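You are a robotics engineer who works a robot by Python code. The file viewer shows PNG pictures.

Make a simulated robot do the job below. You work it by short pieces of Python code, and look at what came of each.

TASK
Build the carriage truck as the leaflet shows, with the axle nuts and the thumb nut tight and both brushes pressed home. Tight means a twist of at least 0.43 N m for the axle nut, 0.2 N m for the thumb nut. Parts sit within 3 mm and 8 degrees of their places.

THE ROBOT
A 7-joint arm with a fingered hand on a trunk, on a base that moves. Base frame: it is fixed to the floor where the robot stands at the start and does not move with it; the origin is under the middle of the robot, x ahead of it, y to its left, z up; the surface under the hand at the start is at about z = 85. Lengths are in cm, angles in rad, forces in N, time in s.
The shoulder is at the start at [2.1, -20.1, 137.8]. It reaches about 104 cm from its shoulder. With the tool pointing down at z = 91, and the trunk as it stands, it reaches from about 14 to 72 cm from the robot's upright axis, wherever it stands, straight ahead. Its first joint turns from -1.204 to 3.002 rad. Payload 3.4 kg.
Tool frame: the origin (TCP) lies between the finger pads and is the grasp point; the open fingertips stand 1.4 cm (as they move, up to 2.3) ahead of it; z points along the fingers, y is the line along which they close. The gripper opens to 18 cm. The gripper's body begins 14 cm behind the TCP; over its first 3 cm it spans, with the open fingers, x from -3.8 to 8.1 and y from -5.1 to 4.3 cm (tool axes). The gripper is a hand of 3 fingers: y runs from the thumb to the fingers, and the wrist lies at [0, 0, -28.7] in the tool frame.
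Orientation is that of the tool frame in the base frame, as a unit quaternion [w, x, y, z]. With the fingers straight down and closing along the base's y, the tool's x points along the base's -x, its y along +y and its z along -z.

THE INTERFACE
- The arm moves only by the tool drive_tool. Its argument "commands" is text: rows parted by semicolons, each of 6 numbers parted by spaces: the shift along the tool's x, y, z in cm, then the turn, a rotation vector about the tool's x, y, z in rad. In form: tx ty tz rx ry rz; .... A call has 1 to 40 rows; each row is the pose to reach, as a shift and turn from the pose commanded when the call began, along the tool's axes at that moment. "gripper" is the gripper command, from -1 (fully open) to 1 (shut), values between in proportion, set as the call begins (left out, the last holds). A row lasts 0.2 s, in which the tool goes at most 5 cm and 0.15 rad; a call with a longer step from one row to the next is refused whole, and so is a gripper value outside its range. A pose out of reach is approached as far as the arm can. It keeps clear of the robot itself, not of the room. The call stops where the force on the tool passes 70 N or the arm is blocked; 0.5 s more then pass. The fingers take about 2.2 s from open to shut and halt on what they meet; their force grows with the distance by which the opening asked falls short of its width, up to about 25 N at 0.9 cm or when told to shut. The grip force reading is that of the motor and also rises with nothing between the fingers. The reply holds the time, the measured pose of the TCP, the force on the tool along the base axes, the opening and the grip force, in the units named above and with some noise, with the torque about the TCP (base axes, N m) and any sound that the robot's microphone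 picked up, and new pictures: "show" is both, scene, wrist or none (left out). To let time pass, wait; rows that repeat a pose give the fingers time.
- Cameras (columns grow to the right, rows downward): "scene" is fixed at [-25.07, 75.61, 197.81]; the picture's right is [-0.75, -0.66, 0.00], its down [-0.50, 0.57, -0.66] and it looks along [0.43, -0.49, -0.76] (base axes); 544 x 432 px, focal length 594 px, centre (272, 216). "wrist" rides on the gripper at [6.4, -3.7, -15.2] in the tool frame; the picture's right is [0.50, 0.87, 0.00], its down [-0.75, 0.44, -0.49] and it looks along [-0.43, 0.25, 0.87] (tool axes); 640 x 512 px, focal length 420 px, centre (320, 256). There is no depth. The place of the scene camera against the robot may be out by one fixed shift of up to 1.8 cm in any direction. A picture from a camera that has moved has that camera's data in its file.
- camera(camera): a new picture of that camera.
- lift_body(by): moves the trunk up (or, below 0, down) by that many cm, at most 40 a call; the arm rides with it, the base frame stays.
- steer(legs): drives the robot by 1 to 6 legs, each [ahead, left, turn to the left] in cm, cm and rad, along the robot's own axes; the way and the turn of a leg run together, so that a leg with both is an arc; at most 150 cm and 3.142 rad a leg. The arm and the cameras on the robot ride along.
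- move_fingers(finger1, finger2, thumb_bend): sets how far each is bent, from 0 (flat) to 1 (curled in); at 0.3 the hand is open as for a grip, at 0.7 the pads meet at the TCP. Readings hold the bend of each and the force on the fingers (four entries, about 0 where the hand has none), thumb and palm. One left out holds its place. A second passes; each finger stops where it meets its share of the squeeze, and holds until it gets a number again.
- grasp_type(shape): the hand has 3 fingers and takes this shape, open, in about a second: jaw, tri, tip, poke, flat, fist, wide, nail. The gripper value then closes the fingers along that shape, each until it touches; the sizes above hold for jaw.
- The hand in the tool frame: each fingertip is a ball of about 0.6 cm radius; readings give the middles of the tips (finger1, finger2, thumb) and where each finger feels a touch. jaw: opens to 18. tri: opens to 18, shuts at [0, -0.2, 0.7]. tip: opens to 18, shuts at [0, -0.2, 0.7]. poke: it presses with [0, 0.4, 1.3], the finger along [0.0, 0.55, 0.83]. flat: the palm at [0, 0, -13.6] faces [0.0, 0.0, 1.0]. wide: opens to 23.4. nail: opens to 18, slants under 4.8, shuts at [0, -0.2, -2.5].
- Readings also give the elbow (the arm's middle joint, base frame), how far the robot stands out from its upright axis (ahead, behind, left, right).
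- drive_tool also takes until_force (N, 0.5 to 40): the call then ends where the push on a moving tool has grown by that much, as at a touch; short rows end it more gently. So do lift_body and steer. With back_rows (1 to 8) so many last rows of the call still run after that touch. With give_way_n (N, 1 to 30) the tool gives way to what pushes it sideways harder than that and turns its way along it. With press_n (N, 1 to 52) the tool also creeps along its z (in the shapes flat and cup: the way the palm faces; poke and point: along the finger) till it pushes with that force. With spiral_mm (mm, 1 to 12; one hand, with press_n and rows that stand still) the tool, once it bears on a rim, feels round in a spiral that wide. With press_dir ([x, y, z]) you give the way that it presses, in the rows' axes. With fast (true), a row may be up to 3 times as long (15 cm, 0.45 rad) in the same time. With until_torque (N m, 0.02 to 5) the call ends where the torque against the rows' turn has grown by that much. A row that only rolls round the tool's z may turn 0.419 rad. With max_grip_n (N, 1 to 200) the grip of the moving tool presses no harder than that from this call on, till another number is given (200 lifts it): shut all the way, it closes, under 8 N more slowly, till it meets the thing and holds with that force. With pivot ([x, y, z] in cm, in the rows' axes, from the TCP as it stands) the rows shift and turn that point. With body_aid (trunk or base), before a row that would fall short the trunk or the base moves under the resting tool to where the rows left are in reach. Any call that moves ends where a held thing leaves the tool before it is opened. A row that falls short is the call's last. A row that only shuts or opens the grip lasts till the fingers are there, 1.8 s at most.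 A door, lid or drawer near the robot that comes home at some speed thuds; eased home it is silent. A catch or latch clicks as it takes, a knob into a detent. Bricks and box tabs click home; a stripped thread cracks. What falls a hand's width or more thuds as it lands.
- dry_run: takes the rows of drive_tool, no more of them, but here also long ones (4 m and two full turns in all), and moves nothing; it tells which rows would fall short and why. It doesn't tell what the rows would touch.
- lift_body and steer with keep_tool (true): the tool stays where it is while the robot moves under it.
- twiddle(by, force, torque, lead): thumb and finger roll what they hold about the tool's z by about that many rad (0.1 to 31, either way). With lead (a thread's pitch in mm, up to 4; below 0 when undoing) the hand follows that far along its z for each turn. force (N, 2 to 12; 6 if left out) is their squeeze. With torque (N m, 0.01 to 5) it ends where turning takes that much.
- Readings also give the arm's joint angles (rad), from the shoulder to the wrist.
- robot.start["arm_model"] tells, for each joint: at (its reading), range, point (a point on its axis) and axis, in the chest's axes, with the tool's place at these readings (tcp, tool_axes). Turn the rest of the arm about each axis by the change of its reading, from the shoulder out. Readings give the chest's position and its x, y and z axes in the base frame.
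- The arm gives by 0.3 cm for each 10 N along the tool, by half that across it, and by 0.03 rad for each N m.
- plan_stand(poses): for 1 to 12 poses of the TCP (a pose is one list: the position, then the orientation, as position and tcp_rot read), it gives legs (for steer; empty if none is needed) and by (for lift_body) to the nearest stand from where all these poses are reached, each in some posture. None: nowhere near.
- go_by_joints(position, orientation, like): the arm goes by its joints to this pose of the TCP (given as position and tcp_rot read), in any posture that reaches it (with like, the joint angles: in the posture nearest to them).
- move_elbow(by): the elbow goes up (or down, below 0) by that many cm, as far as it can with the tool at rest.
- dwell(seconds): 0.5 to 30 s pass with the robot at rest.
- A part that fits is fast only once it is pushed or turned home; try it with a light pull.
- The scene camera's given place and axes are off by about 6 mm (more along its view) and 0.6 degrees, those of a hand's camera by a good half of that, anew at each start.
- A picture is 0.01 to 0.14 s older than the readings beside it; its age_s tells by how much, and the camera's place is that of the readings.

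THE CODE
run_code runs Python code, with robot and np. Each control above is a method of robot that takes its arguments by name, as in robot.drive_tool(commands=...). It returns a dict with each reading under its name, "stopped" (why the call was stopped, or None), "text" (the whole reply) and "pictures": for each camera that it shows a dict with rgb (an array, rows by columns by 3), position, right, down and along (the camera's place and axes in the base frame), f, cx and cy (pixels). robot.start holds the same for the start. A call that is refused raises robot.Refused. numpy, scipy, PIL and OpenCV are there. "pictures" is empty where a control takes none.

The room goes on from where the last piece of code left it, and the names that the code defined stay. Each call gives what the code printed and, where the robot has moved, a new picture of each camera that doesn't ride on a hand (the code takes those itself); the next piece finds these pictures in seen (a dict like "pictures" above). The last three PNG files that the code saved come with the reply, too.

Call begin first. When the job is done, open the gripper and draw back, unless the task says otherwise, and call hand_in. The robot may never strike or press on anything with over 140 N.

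Request:
begin()

```text
The code runs in /workdir/runs/start0.
time: 0.0
position: [46.81, -37.21, 106.86]
tcp_rot: [-0.001, 0.0, 1.0, 0.0]
wrist_force: [0.9, -0.6, -0.8]
wrist_torque: [0.02, 0.03, 0.02]
finger_gap: 17.99
finger_force: 0.0
shape: jaw
bend: [0.3, 0.3, 0.3]
finger forces: [0.1, 0.0, 0.0, 0.1, 0.0, 0.0]
fingertips: [[8.28, 4.87, 0.75], [-8.28, 4.72, 0.77], [-0.06, -9.53, 0.75]]
joint angles: [1.271, 1.285, -1.283, 2.133, 1.496, -1.616, -0.737]
elbow: [15.63, -55.9, 134.77]
trunk travel left (down, up): [-48.4, 5.9]
robot x, y, heading: [0.3, -0.14, -0.002]
stands out: [56.2, 28.1, 26.2, 64.5]
chest position: [0.35, -0.74, 137.81]
chest axes: [[1.0, 0.0, -0.004], [0.0, 1.0, 0.0055], [0.004, -0.0055, 1.0]]
at 0 s; pictures: scene
```

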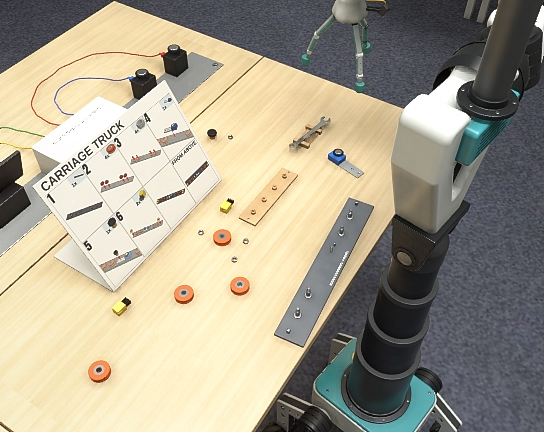

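```python
from PIL import Image
import json
s=robot.start
for k,v in s.items():
    if k not in('pictures','text'): print(k, v)
r=robot.camera(camera='wrist')
p=r['pictures']['wrist']
print({k:v for k,v in p.items() if k!='rgb'})
Image.fromarray(p['rgb']).save('w0.png')
p=s['pictures']['scene']
print({k:v for k,v in p.items() if k!='rgb'})
Image.fromarray(p['rgb']).resize((1632,1296),Image.LANCZOS).save('s0.png')
```

```text
stopped None
time 0.0
position [46.81, -37.21, 106.86]
tcp_rot [-0.001, 0.0, 1.0, 0.0]
wrist_force [0.9, -0.6, -0.8]
wrist_torque [0.02, 0.03, 0.02]
finger_gap 17.99
finger_force 0.0
shape jaw
bend [0.3, 0.3, 0.3]
finger forces [0.1, 0.0, 0.0, 0.1, 0.0, 0.0]
fingertips [[8.28, 4.87, 0.75], [-8.28, 4.72, 0.77], [-0.06, -9.53, 0.75]]
joint angles [1.271, 1.285, -1.283, 2.133, 1.496, -1.616, -0.737]
elbow [15.63, -55.9, 134.77]
trunk travel left (down, up) [-48.4, 5.9]
robot x, y, heading [0.3, -0.14, -0.002]
stands out [56.2, 28.1, 26.2, 64.5]
chest position [0.35, -0.74, 137.81]
chest axes [[1.0, 0.0, -0.004], [0.0, 1.0, 0.0055], [0.004, -0.0055, 1.0]]
arm_model {'at': [1.27077, 1.28456, -1.28194, 2.13244, 1.49487, -1.61705, -0.73688], 'range': [[-1.15192, 2.96706], [-0.40143, 2.56563], [-2.56563, 2.56563], [0.03491, 2.51327], [-2.86234, 2.86234], [-2.00713, 2.00713], [-3.00197, 3.00197]], 'point': [[1.71, -11.84, 0.13], [1.71, -19.33, 0.17], [4.83, -30.41, -0.73], [15.19, -55.4, -2.82], [25.2, -49.13, -2.55], [46.32, -35.71, -1.46], [46.35, -35.76, -6.96]], 'axis': [[0.0, -1.0, 0.0055], [-0.2936, -0.0053, -0.9559], [0.2699, -0.9598, -0.0776], [0.0202, -0.0749, 0.997], [0.671, 0.7402, 0.042], [0.7405, -0.6719, 0.0105], [0.005, -0.0101, -0.9999]], 'slides': [False, False, False, False, False, False, False], 'tcp': [46.46, -36.0, -30.18], 'tool_axes':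 [[-1.0, 0.0, -0.005], [0.0001, 0.9999, -0.0101], [0.005, -0.0101, -0.9999]]}
{'position': array([ 40.51, -40.8 , 122.06]), 'right': array([-0.5012,  0.8653,  0.0029]), 'down': array([0.755 , 0.4355, 0.4903]), 'along': array([ 0.423 ,  0.2479, -0.8716]), 'f': 419.9, 'cx': 320.0, 'cy': 256.0, 'age_s': 0.028}
{'position': array([-25.07,  75.61, 197.81]), 'right': array([-0.7492, -0.6624,  0.    ]), 'down': array([-0.5004,  0.5659, -0.6553]), 'along': array([ 0.434 , -0.4909, -0.7554]), 'f': 593.5, 'cx': 272.0, 'cy': 216.0, 'age_s': 0.046}
at 0 s; pictures: w0.png, s0.png
```

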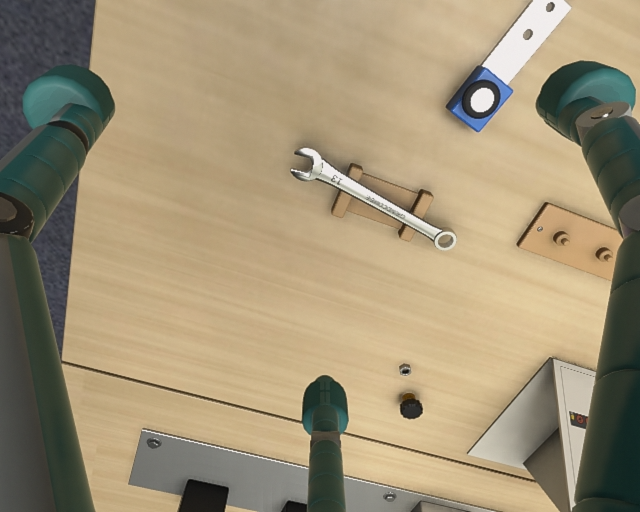

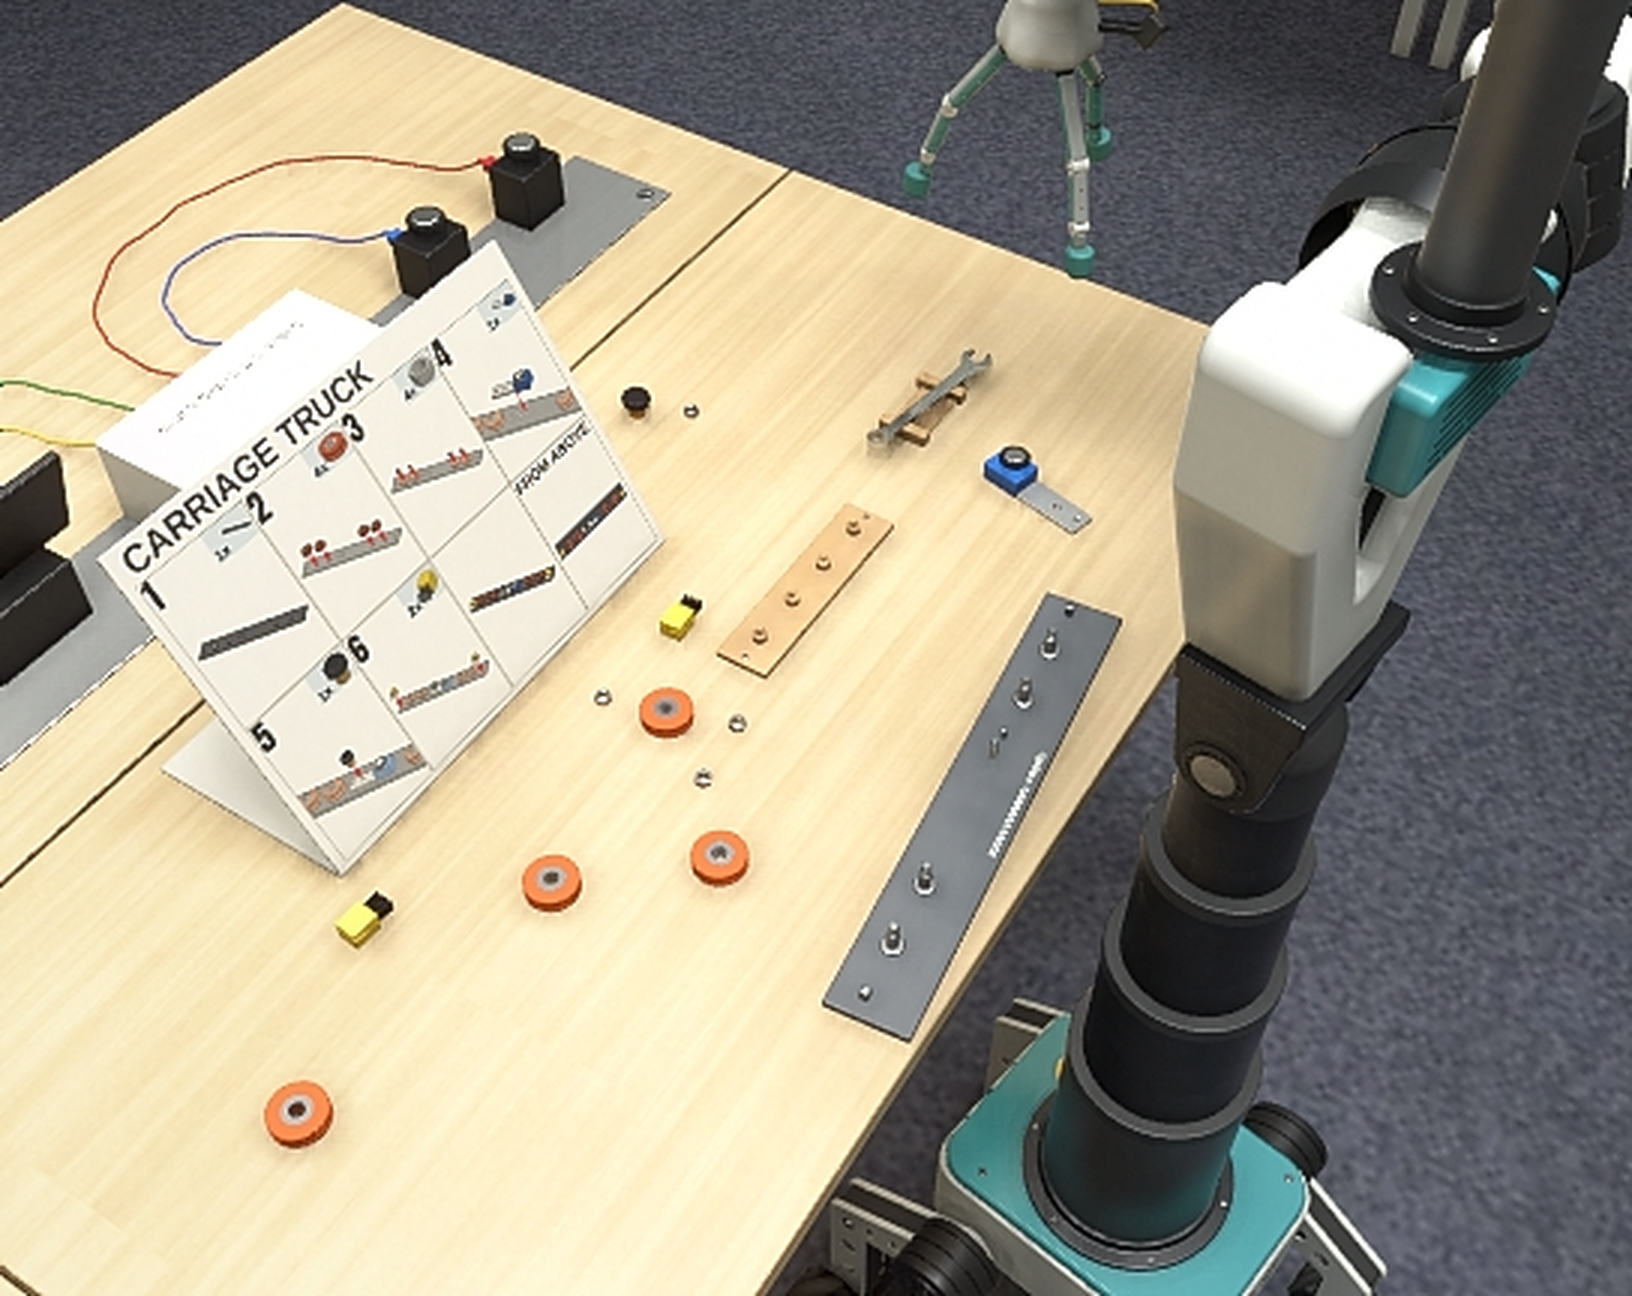

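```python
from scipy.spatial.transform import Rotation as Rot
import cv2, time
np.set_printoptions(precision=2,suppress=True,linewidth=150)
def ray(p,u,v):
    d=np.array(p['along'])+np.array(p['right'])*(u-p['cx'])/p['f']+np.array(p['down'])*(v-p['cy'])/p['f']
    return np.array(p['position'],float),d
def onz(p,u,v,z):
    o,d=ray(p,u,v); return o+d*(z-o[2])/d[2]
def proj(p,X):
    d=np.array(X,float)-p['position']; z=d@p['along']
    return np.array([p['cx']+p['f']*(d@p['right'])/z,p['cy']+p['f']*(d@p['down'])/z])
S0=s['pictures']['scene']; W0=r['pictures']['wrist']
pts=dict(w1=(298,1112),w2=(551,881),w3=(719,856),w4=(666,711),n1=(602,697),n2=(737,722),n3=(703,777),n4=(691,410),thumb=(636,400),b1=(360,925),b2=(678,620),
 pl1=(822,1003),pl2=(909,1040),pl3=(1121,617),pl4=(1049,594),pinA=(865,993),ax1=(893,943),ax2=(925,882),stud=(994,753),pin=(1004,736),ax3=(1023,697),ax4=(1049,648),pinB=(1069,611),
 leafL=(342,876),leafR=(664,541),blue=(1010,472),bluetip=(1083,526),ring=(879,439),open=(977,360),wood1=(760,636),wood4=(853,527))
for k,(u,v) in pts.items(): print(k,onz(S0,u/3,v/3,85.3))
for k,(u,v) in dict(n4=(405,369),thumb=(411,405),blue=(480,99),ring=(445,239),open=(305,163)).items(): print(k,onz(W0,u,v,85.3))
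```

```text
w1 [38.29 57.3  85.3 ]
w2 [39.14 33.04 85.3 ]
w3 [31.24 23.04 85.3 ]
w4 [44.21 15.63 85.3 ]
n1 [49.16 18.05 85.3 ]
n2 [39.11 12.65 85.3 ]
n3 [37.33 18.46 85.3 ]
n4 [ 68.18 -12.    85.3 ]
thumb [73.09 -9.56 85.3 ]
b1 [46.85 45.01 85.3 ]
b2 [50.42  7.89 85.3 ]
pl1 [17.05 27.32 85.3 ]
pl2 [10.53 25.47 85.3 ]
pl3 [ 22.47 -17.28  85.3 ]
pl4 [ 28.64 -15.37  85.3 ]
pinA [15.28 24.67 85.3 ]
ax1 [16.43 20.16 85.3 ]
ax2 [18.03 14.5  85.3 ]
stud [21.63  1.4  85.3 ]
pin [22.08 -0.49 85.3 ]
ax3 [23.39 -4.74 85.3 ]
ax4 [ 24.97 -10.42  85.3 ]
pinB [ 26.19 -14.91  85.3 ]
leafL [51.25 43.16 85.3 ]
leafR [57.9   2.02 85.3 ]
blue [ 40.39 -25.23  85.3 ]
bluetip [ 31.29 -24.    85.3 ]
ring [ 52.24 -20.7   85.3 ]
open [ 52.41 -35.67  85.3 ]
wood1 [43.99  4.61 85.3 ]
wood4 [ 46.54 -10.35  85.3 ]
n4 [ 66.61 -13.93  85.3 ]
thumb [71.22 -9.68 85.3 ]
blue [ 38.76 -26.33  85.3 ]
ring [ 50.55 -20.66  85.3 ]
open [ 50.77 -36.28  85.3 ]
at 0 s; pictures: none, as the robot has not moved
```

```python
R0=np.diag([-1.,1,-1])
def Ryaw(a): return Rot.from_rotvec([0,0,a]).as_matrix()@R0
def q2R(q): return Rot.from_quat([q[1],q[2],q[3],q[0]]).as_matrix()
def R2q(R):
    q=Rot.from_matrix(R).as_quat(); return [float(q[3]),float(q[0]),float(q[1]),float(q[2])]
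class St: pass
G=St(); G.r=robot.start; G.n=0
def upd(r):
    G.r=r; return r
def pos(): return np.array(G.r['position'],float)
def rot(): return q2R(G.r['tcp_rot'])
def yaw(): 
    M=rot()@R0.T; return np.arctan2(M[1,0],M[0,0])
def st(r=None,full=False):
    r=r or G.r
    M=q2R(r['tcp_rot'])
    print('t',r['time'],'p',r['position'],'yaw %.3f'%np.arctan2((M@R0.T)[1,0],(M@R0.T)[0,0]),'z',np.round(M[:,2],3).tolist(),'F',r['wrist_force'],'T',r['wrist_torque'],'gap',r['finger_gap'],'gf',r['finger_force'],'stop',r['stopped'])
    if full: print(r['text'])
def rows_to(P,R,step=4.0,astep=0.13,P0=None,Rc=None):
    P0=pos() if P0 is None else P0; Rc=rot() if Rc is None else Rc
    d=Rc.T@(np.array(P,float)-P0); w=Rot.from_matrix(Rc.T@R).as_rotvec()
    n=int(max(1,np.ceil(np.linalg.norm(d)/step),np.ceil(np.linalg.norm(w)/astep)))
    return [np.r_[d,w]*(i+1)/n for i in range(n)]
def fmt(rows): return '; '.join(' '.join('%.4f'%x for x in r) for r in rows)
def drive(rows,**k): return upd(robot.drive_tool(commands=fmt(rows),**k))
def go(P,R=None,step=4.0,astep=0.13,hold=1,**k):
    if R is None: R=rot()
    elif np.isscalar(R): R=Ryaw(R)
    rows=rows_to(P,R,step,astep); rows+= [rows[-1]]*hold
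    r=drive(rows,**k)
    if r['stopped']: print('STOPPED',r['stopped'])
    return r
def dry(P,R):
    if np.isscalar(R): R=Ryaw(R)
    r=robot.dry_run(commands=fmt(rows_to(P,R,8,0.3))); print(r['text']); return r
PICS={}
def cam(name=None,c='wrist',save=True,scale=2):
    r=robot.camera(camera=c); p=r['pictures'][c]
    p['tcp']=pos(); p['R']=rot()
    if name:
        PICS[name]=p
        if save:
            im=Image.fromarray(p['rgb']); im.resize((im.width*scale,im.height*scale),Image.BICUBIC).save(name+'.png')
    return p
dry([40,18,116],-0.37)
```

```text
every row is in reach
fingertips at the last pose, as now bent (base frame): [[34.0, 25.6, 115.4], [49.4, 19.6, 115.4], [36.5, 9.2, 115.4]]
at 0 s; pictures: scene
```

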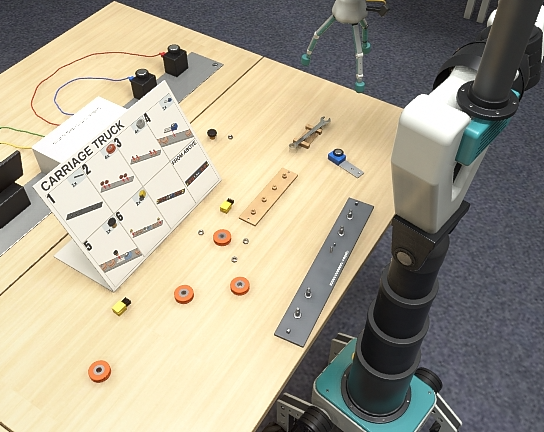

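```python
go([44,-30,116],0); go([40,18,116],-0.37); st()
print(G.r['joint angles'],G.r['elbow'])
p=cam('l1')
```

```text
t 5.2 p [40.06, 17.7, 116.14] yaw -0.368 z [0.006, -0.001, -1.0] F [0.3, -0.9, 0.4] T [0.02, -0.01, 0.0] gap 17.99 gf 0.1 stop None
[1.59, 0.04, -1.412, 1.913, 1.634, -1.719, 0.675] [40.47, -18.28, 139.56]
at 5 s; pictures: scene, l1.png
```

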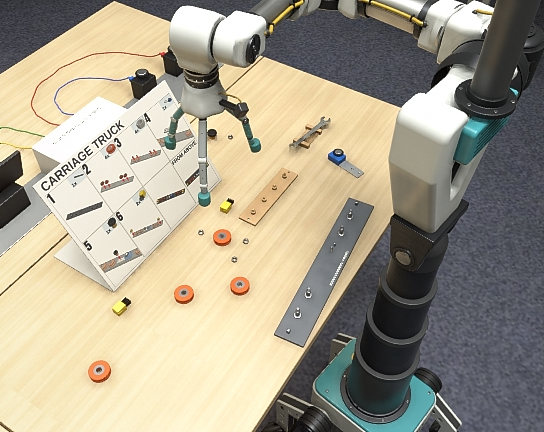

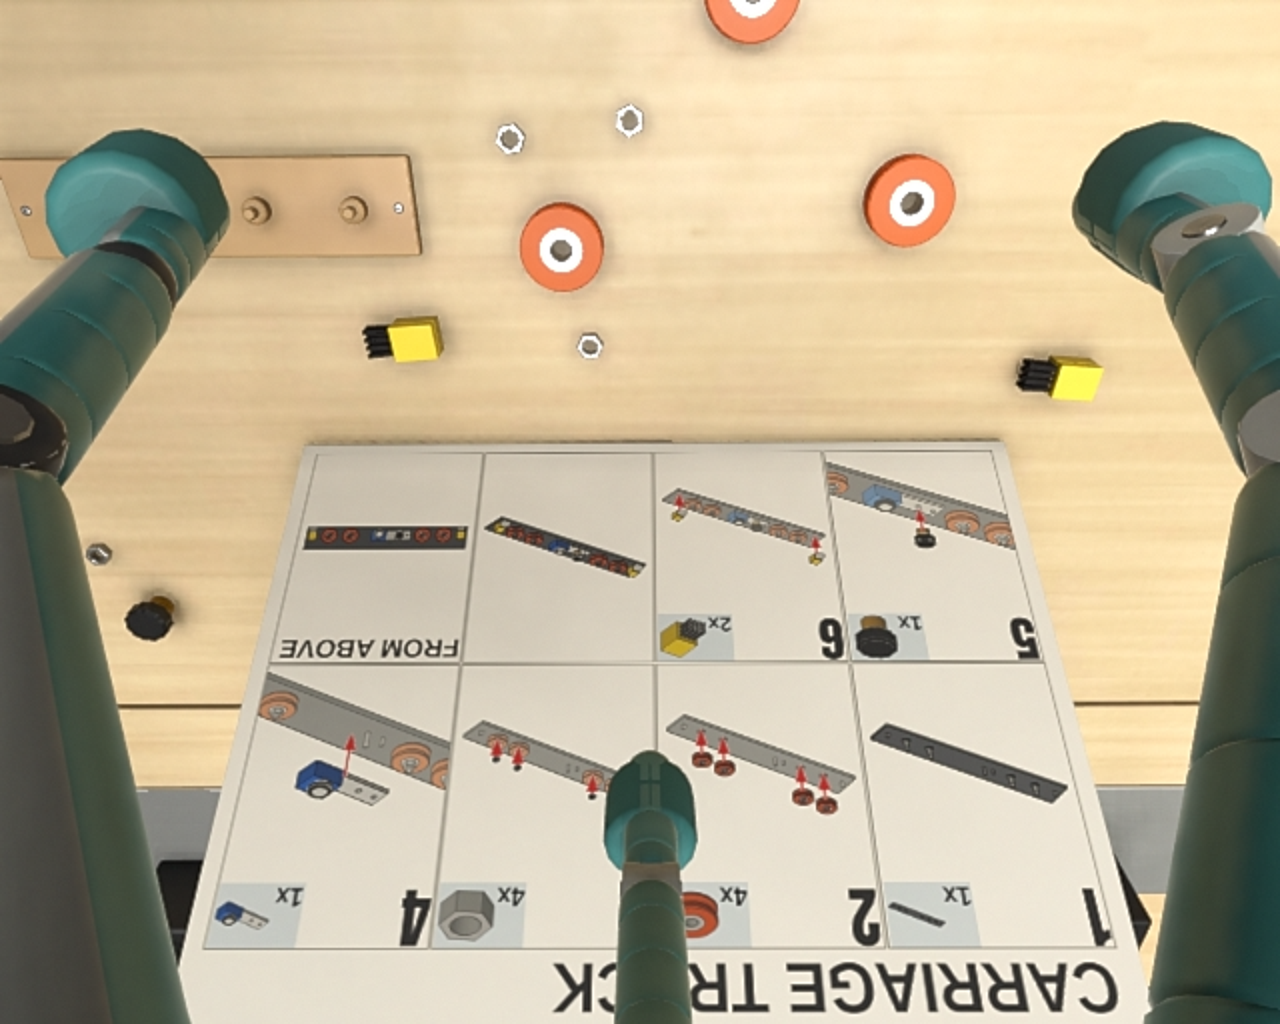

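```python
def tri(obs):
    A=np.zeros((3,3));b=np.zeros(3);L=[]
    for p,u,v in obs:
        o,d=ray(p,u,v); d=d/np.linalg.norm(d); M=np.eye(3)-np.outer(d,d); A+=M;b+=M@o;L.append((o,M))
    X=np.linalg.solve(A,b); return X,[round(float(np.linalg.norm(M@(X-o))),2) for o,M in L]
l1=PICS['l1']
print(tri([(S0,664/3,541/3),(l1,305/2,445/2)]))
print(tri([(S0,342/3,876/3),(l1,1000/2,440/2)]))
print(tri([(S0,515/3,279/3),(l1,204/2,947/2)]))
print(tri([(S0,127/3,588/3),(l1,1115/2,947/2)]))
for k,(u,v) in dict(n1=(590,346),n2=(510,138),n3=(629,120),n4=(98,553),w4=(562,249),w2=(911,202),b1=(1077,380),b2=(414,340)).items(): print(k,onz(l1,u/2,v/2,85.7))
```

```text
(array([60.53, -1.5 , 80.51]), [0.94, 0.94])
(array([51.76, 42.48, 83.35]), [0.71, 0.71])
(array([ 73.22,   2.01, 106.51]), [0.39, 0.39])
(array([ 66.21,  44.34, 107.17]), [0.2, 0.2])
n1 [48.15 16.03 85.7 ]
n2 [38.13 10.76 85.7 ]
n3 [36.41 16.49 85.7 ]
n4 [ 66.78 -13.58  85.7 ]
w4 [43.1 13.9 85.7]
w2 [37.97 31.41 85.7 ]
b1 [45.84 43.81 85.7 ]
b2 [49.33  6.26 85.7 ]
at 5 s; pictures: none, as the robot has not moved
```

```python
CAMP=np.array([6.4,-3.7,-15.2]); 
A=np.array([57.0,0.5,85.3]);B=np.array([50.3,42.0,85.3]);C=np.array([73.2,2,106.5])
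ex=(B-A)/np.linalg.norm(B-A); n=np.cross(B-A,C-A); n/=np.linalg.norm(n); 
if n[0]>0:n=-n
eu=np.cross(ex,n); eu*=np.sign(eu[2]); print(n,ex,eu)
# camera axes in tool frame
Rw=q2R(l1['tcp'].tolist() and R2q(l1['R']))
Ct=np.stack([Rw.T@l1['right'],Rw.T@l1['down'],Rw.T@l1['along']],1); print(Ct, Rw.T@(l1['position']-l1['tcp']))
def campose(target,along,down,dist):
    along=np.array(along,float)/np.linalg.norm(along); down=np.array(down,float); down=down-along*(down@along); down/=np.linalg.norm(down)
    Cw=np.stack([np.cross(down,along),down,along],1); R=Cw@Ct.T
    U,_,V=np.linalg.svd(R); R=U@V
    return np.array(target)-along*dist-R@CAMP,R
P,R=campose(A+ex*10+eu*13,-n,eu,28)
print(P,R)
for t in [[8.3,4.8,1.4],[-8.3,4.8,1.4],[0,-9.6,1.4]]:
    X=P+R@t; print(X,(X-A)@n)
dry(P,R)
```

```text
[-0.78 -0.13  0.61] [-0.16  0.99  0.  ] [0.6  0.1  0.79]
[[ 0.5  -0.75 -0.43]
 [ 0.87  0.43  0.25]
 [ 0.   -0.49  0.87]] [  6.57  -3.74 -15.1 ]
[ 53.84  10.15 101.54] [[-0.87  0.31  0.39]
 [ 0.37  0.93  0.06]
 [-0.34  0.2  -0.92]]
[48.69 17.73 98.39] 12.287986799864063
[ 63.09  11.66 104.01] 5.185638031696337
[51.36  1.33 98.37] 12.265817081968894
every row is in reach
fingertips at the last pose, as now bent (base frame): [[48.3, 17.9, 98.9], [62.7, 11.8, 104.5], [50.9, 1.5, 98.8]]
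at 5 s; pictures: scene
```

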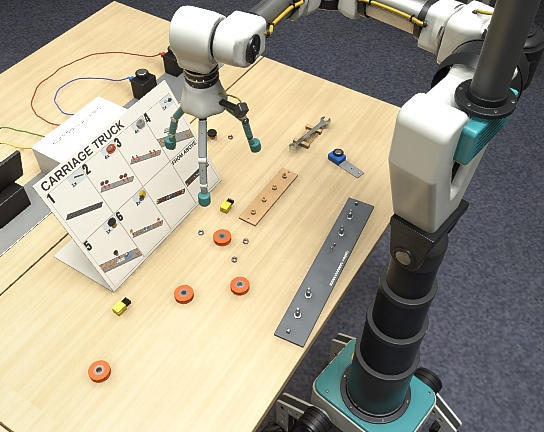

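```python
def camf(name,scale=2,flip=True):
    r=robot.camera(camera='wrist'); p=r['pictures']['wrist']
    if 'position' in r: upd(r)
    p['tcp']=pos(); p['R']=rot(); PICS[name]=p
    im=Image.fromarray(p['rgb']); im=im.resize((im.width*scale,im.height*scale),Image.BICUBIC)
    if flip: im=im.rotate(180)
    im.save(name+'.png'); return p,r
P,R=campose(A+ex*9+eu*16,-n,eu,28)
go(P+n*8,R); go(P,R,step=2); st()
p,r=camf('l2'); print(r.keys())
P,R=campose(A+ex*14+eu*9,-n,eu,27)
go(P,R,step=2); st()
p,r=camf('l3')
P,R=campose(A+ex*30+eu*12,-n,eu,27)
go(P,R,step=2); st()
p,r=camf('l4')
```

```text
t 8.7 p [55.58, 9.57, 103.93] yaw -0.400 z [0.386, 0.061, -0.921] F [-0.2, -0.3, 0.3] T [0.01, 0.01, 0.02] gap 17.99 gf 0.0 stop None
dict_keys(['stopped', 'text', 'taken', 'pictures'])
t 10.1 p [51.72, 14.11, 97.83] yaw -0.402 z [0.386, 0.06, -0.921] F [-0.1, 0.8, 0.0] T [0.0, -0.03, 0.02] gap 17.99 gf 0.1 stop None
t 12.3 p [50.59, 29.69, 100.16] yaw -0.394 z [0.388, 0.065, -0.919] F [-0.2, 0.3, 0.0] T [-0.01, 0.02, 0.01] gap 17.99 gf 0.1 stop None
at 12 s; pictures: scene, l2.png, l3.png, l4.png
```

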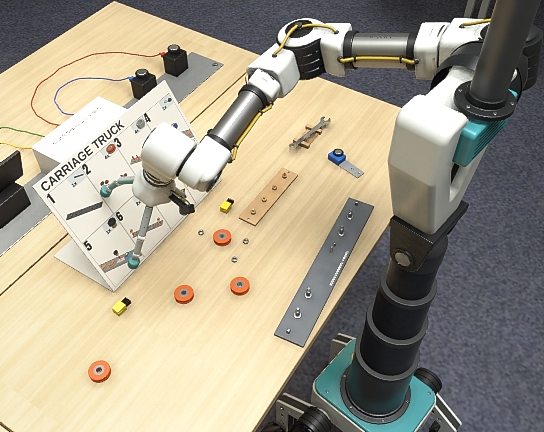

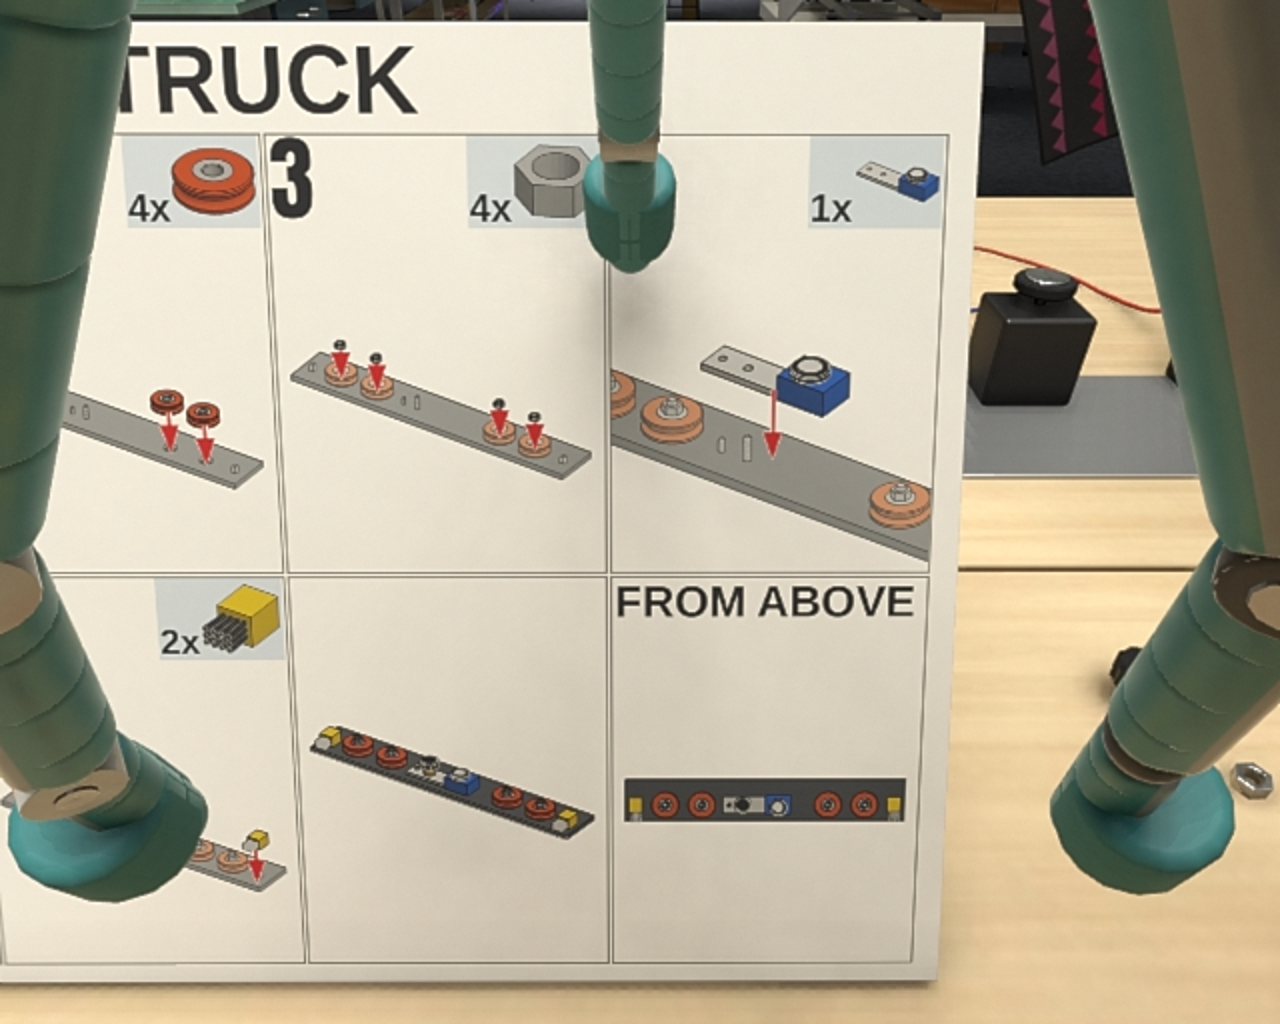

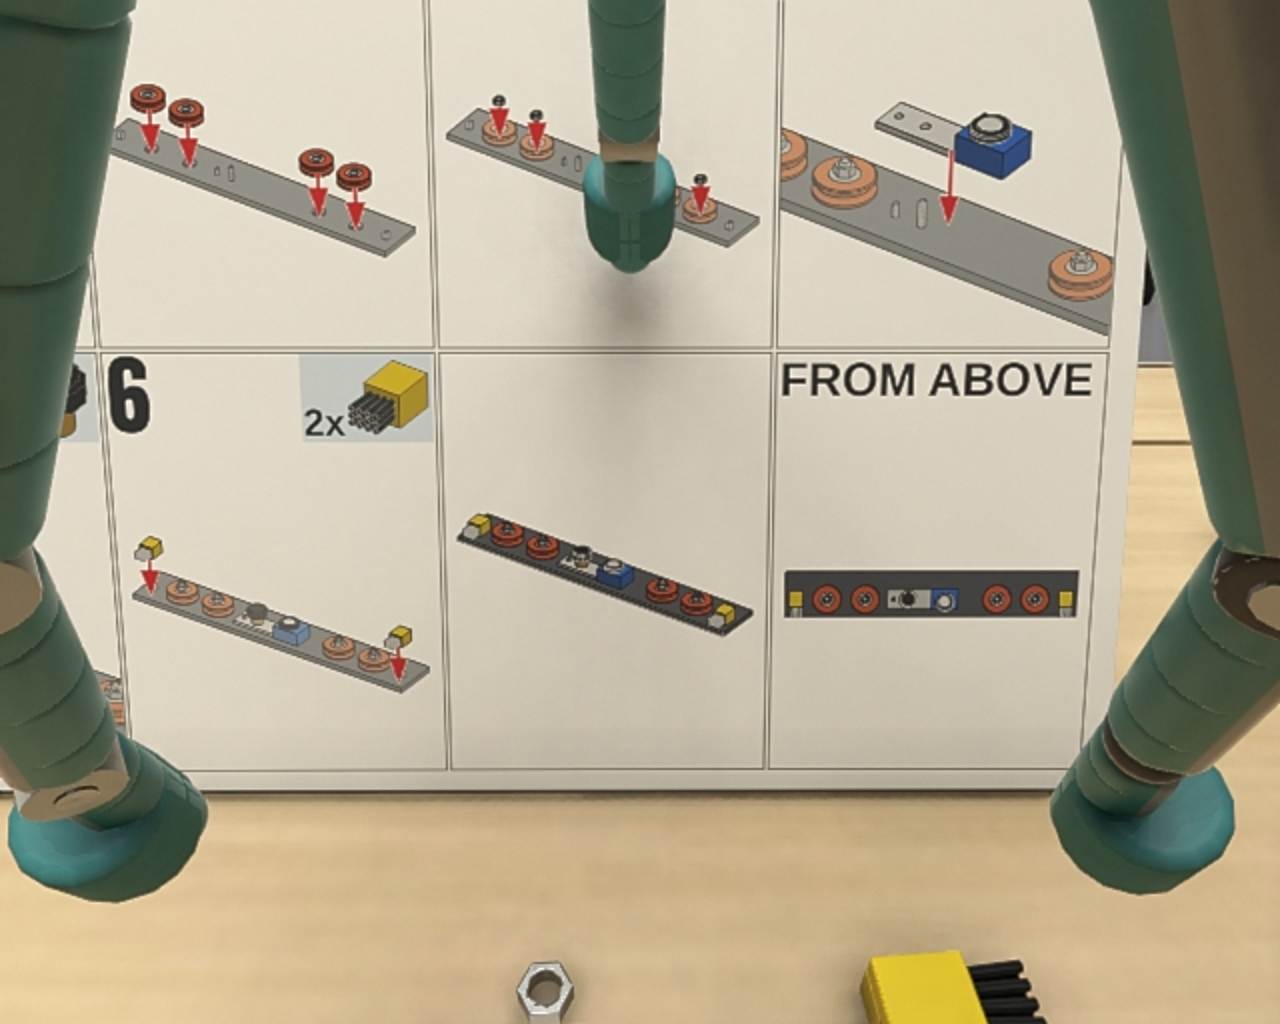

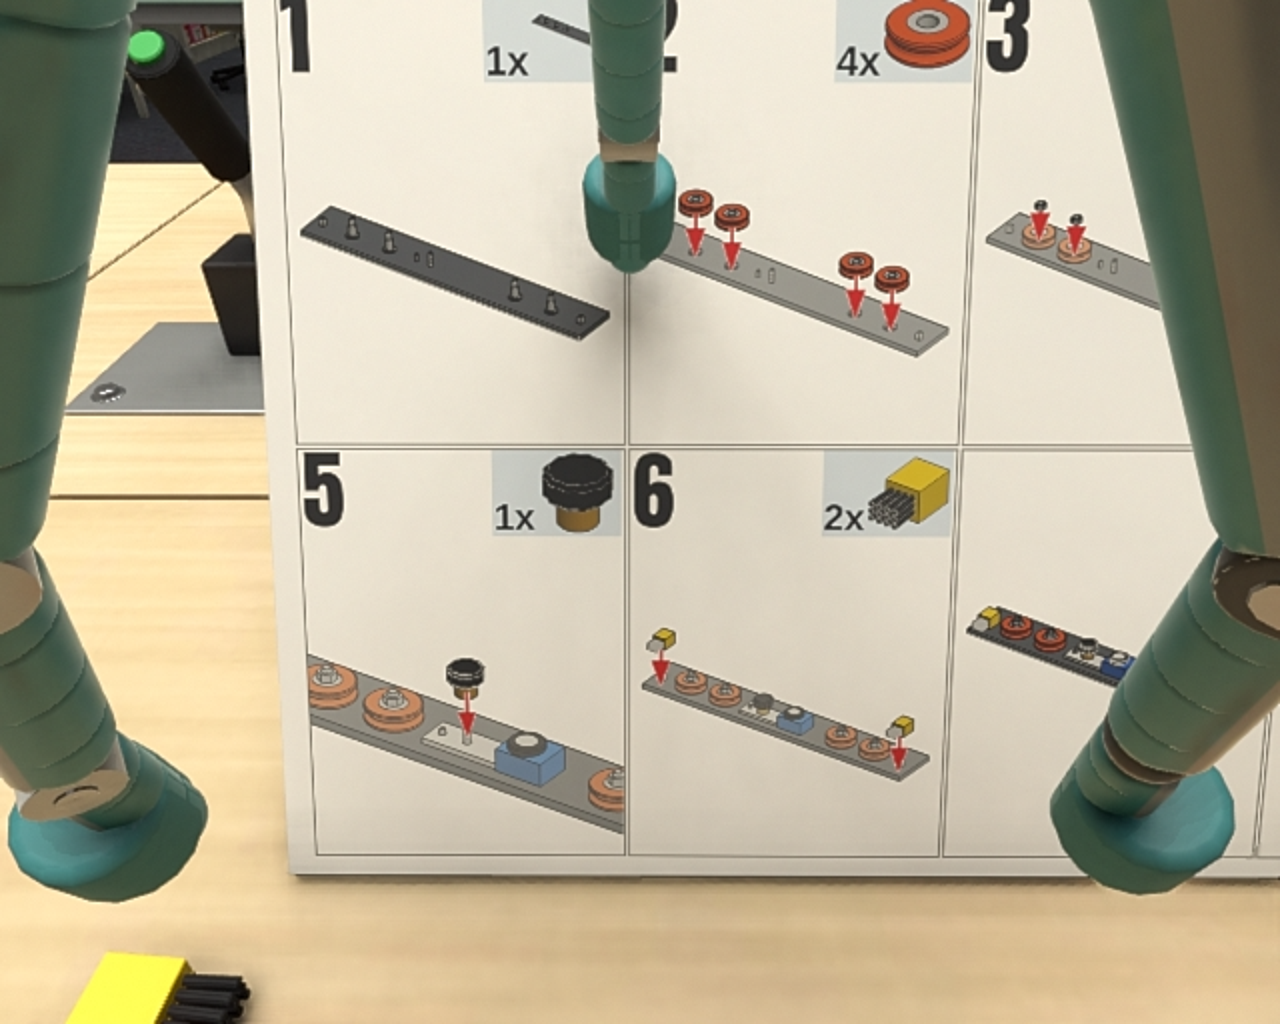

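```python
go(pos()+n*10,rot()); go([38,18,110],-0.37); st()
for P in ([15.3,23.5,90],[20.5,1,90],[25,-16,90],[71,-10,88],[37,56,88]):
    for y in (-1.5,0,1.5):
        print(P,y,end=' '); r=robot.dry_run(commands=fmt(rows_to(P,Ryaw(y),8,0.3))); print(r['text'].split('\n')[0][:300])
```

```text
t 15.0 p [38.17, 17.98, 109.69] yaw -0.374 z [-0.002, 0.0, -1.0] F [-0.3, 0.4, 0.1] T [-0.01, 0.01, -0.02] gap 17.99 gf 0.0 stop None
[15.3, 23.5, 90] -1.5 every row is in reach
[15.3, 23.5, 90] 0 every row is in reach
[15.3, 23.5, 90] 1.5 every row is in reach
[20.5, 1, 90] -1.5 every row is in reach
[20.5, 1, 90] 0 every row is in reach
[20.5, 1, 90] 1.5 every row is in reach
[25, -16, 90] -1.5 would fall short: row 4, 5, 6 (row 4: joint 4, 6 at its end (1 is at the shoulder); short by 1.8 cm and 0.052 rad; another posture of the arm reaches the last pose; with body_aid the robot looks for a place from which the rows are in reach)
[25, -16, 90] 0 would fall short: row 4, 5, 6 (row 4: joint 4, 6 at its end (1 is at the shoulder); short by 1.8 cm and 0.017 rad; another posture of the arm reaches the last pose; with body_aid the robot looks for a place from which the rows are in reach)
[25, -16, 90] 1.5 would fall short: row 5, 6, 7 (row 5: joint 4, 6 at its end (1 is at the shoulder); short by 3.8 cm and 0.175 rad; another posture of the arm reaches the last pose; with body_aid the robot looks for a place from which the rows are in reach)
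[71, -10, 88] -1.5 every row is in reach
[71, -10, 88] 0 every row is in reach
[71, -10, 88] 1.5 every row is in reach
[37, 56, 88] -1.5 would fall short: row 3, 4, 5, 6 (row 3: joint 2 at its end (1 is at the shoulder); short by 2.8 cm and 0.07 rad; no clear posture reaches the last pose from here; it does with the base 0.0 cm ahead and 30.0 to the left; with body_aid the robot looks for a place from which the rows are in reach)
[37, 56, 88] 0 would fall short: row 3, 4, 5, 6 (row 3: joint 2 at its end (1 is at the shoulder); short by 2.8 cm and 0.017 rad; no clear posture reaches the last pose from here; it does with the base 0.0 cm ahead and 30.0 to the left; with body_aid the robot looks for a place from which the rows are in reach)
[37, 56, 88] 1.5 would fall short: row 4, 5, 6, 7 (row 4: joint 2 at its end (1 is at the shoulder); short by 5.8 cm and 0.262 rad; no clear posture reaches the last pose from here; it does with the base 0.0 cm ahead and 30.0 to the left; with body_aid the robot looks for a place from which the rows are in reach)
at 15 s; pictures: scene
```

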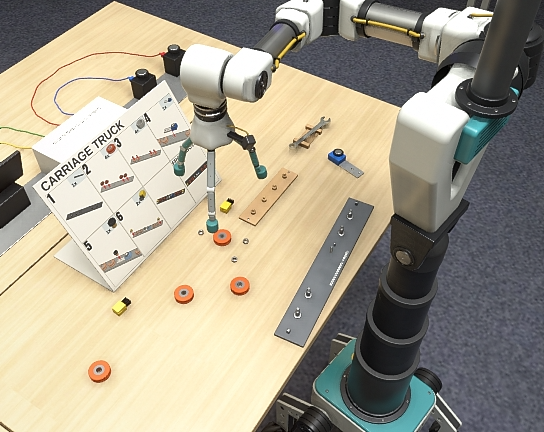

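```python
def lookpose(T,yw,h,off=(0,0)):
    # TCP at height h such that the camera axis passes through T
    R=Ryaw(yw); a=R@Ct[:,2]; c=R@CAMP
    cz=h+c[2]; t=(T[2]-cz)/a[2]
    P=np.array([T[0]-a[0]*t-c[0],T[1]-a[1]*t-c[1],h]); return P
T=np.array([41,14.5,85.5]); i=0
for yw,h in [(-0.37,104),(-0.37,94),(-1.5,94),(-1.5,102),(0.8,102),(0.8,94),(1.9,96)]:
    P=lookpose(T,yw,h); go(P,yw,hold=3); st(); print(G.r['joint angles'])
    p,r=camf('c%d'%i,flip=False); i+=1
print(r['taken'],r['text'])
```

```text
t 16.8 p [29.0, 12.76, 104.1] yaw -0.362 z [-0.005, -0.003, -1.0] F [0.4, 0.2, 0.2] T [-0.01, 0.02, -0.01] gap 17.99 gf 0.1 stop None
[1.337, 0.134, -1.585, 2.281, 1.368, -1.689, 0.93]
t 18.1 p [35.41, 13.63, 94.11] yaw -0.372 z [0.003, 0.006, -1.0] F [0.3, 1.1, -0.7] T [0.01, 0.01, 0.01] gap 17.99 gf 0.1 stop None
[1.246, 0.155, -1.738, 2.046, 1.18, -1.531, 0.728]
t 20.6 p [37.67, 19.6, 94.01] yaw -1.504 z [-0.001, -0.001, -1.0] F [-0.3, 0.1, 0.0] T [0.02, -0.03, -0.05] gap 17.99 gf 0.0 stop None
[1.108, 0.0, -1.599, 1.82, 1.115, -1.66, 1.74]
t 21.9 p [34.92, 23.42, 101.83] yaw -1.496 z [0.001, 0.001, -1.0] F [0.0, -0.1, -0.2] T [0.03, -0.01, -0.01] gap 17.99 gf 0.0 stop None
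[1.243, -0.105, -1.539, 1.857, 1.269, -1.726, 1.857]
t 26.2 p [38.35, 4.25, 102.21] yaw 0.795 z [-0.001, 0.002, -1.0] F [-0.4, 0.0, 0.3] T [0.0, 0.0, 0.03] gap 17.99 gf 0.1 stop None
[1.424, 0.403, -1.653, 2.244, 1.374, -1.55, -0.515]
t 27.5 p [39.61, 8.54, 94.01] yaw 0.801 z [0.0, -0.006, -1.0] F [-0.7, -0.2, -0.3] T [0.02, -0.03, -0.01] gap 17.99 gf 0.0 stop None
[1.309, 0.272, -1.766, 2.046, 1.22, -1.464, -0.553]
t 30.0 p [46.41, 9.8, 95.87] yaw 1.906 z [-0.006, -0.001, -1.0] F [0.4, -0.5, 0.6] T [0.01, 0.01, -0.01] gap 17.99 gf 0.1 stop None
[1.44, 0.222, -1.798, 1.861, 1.372, -1.367, -1.801]
 taken
at 30 s; pictures: scene, c4.png, c5.png, c6.png
```

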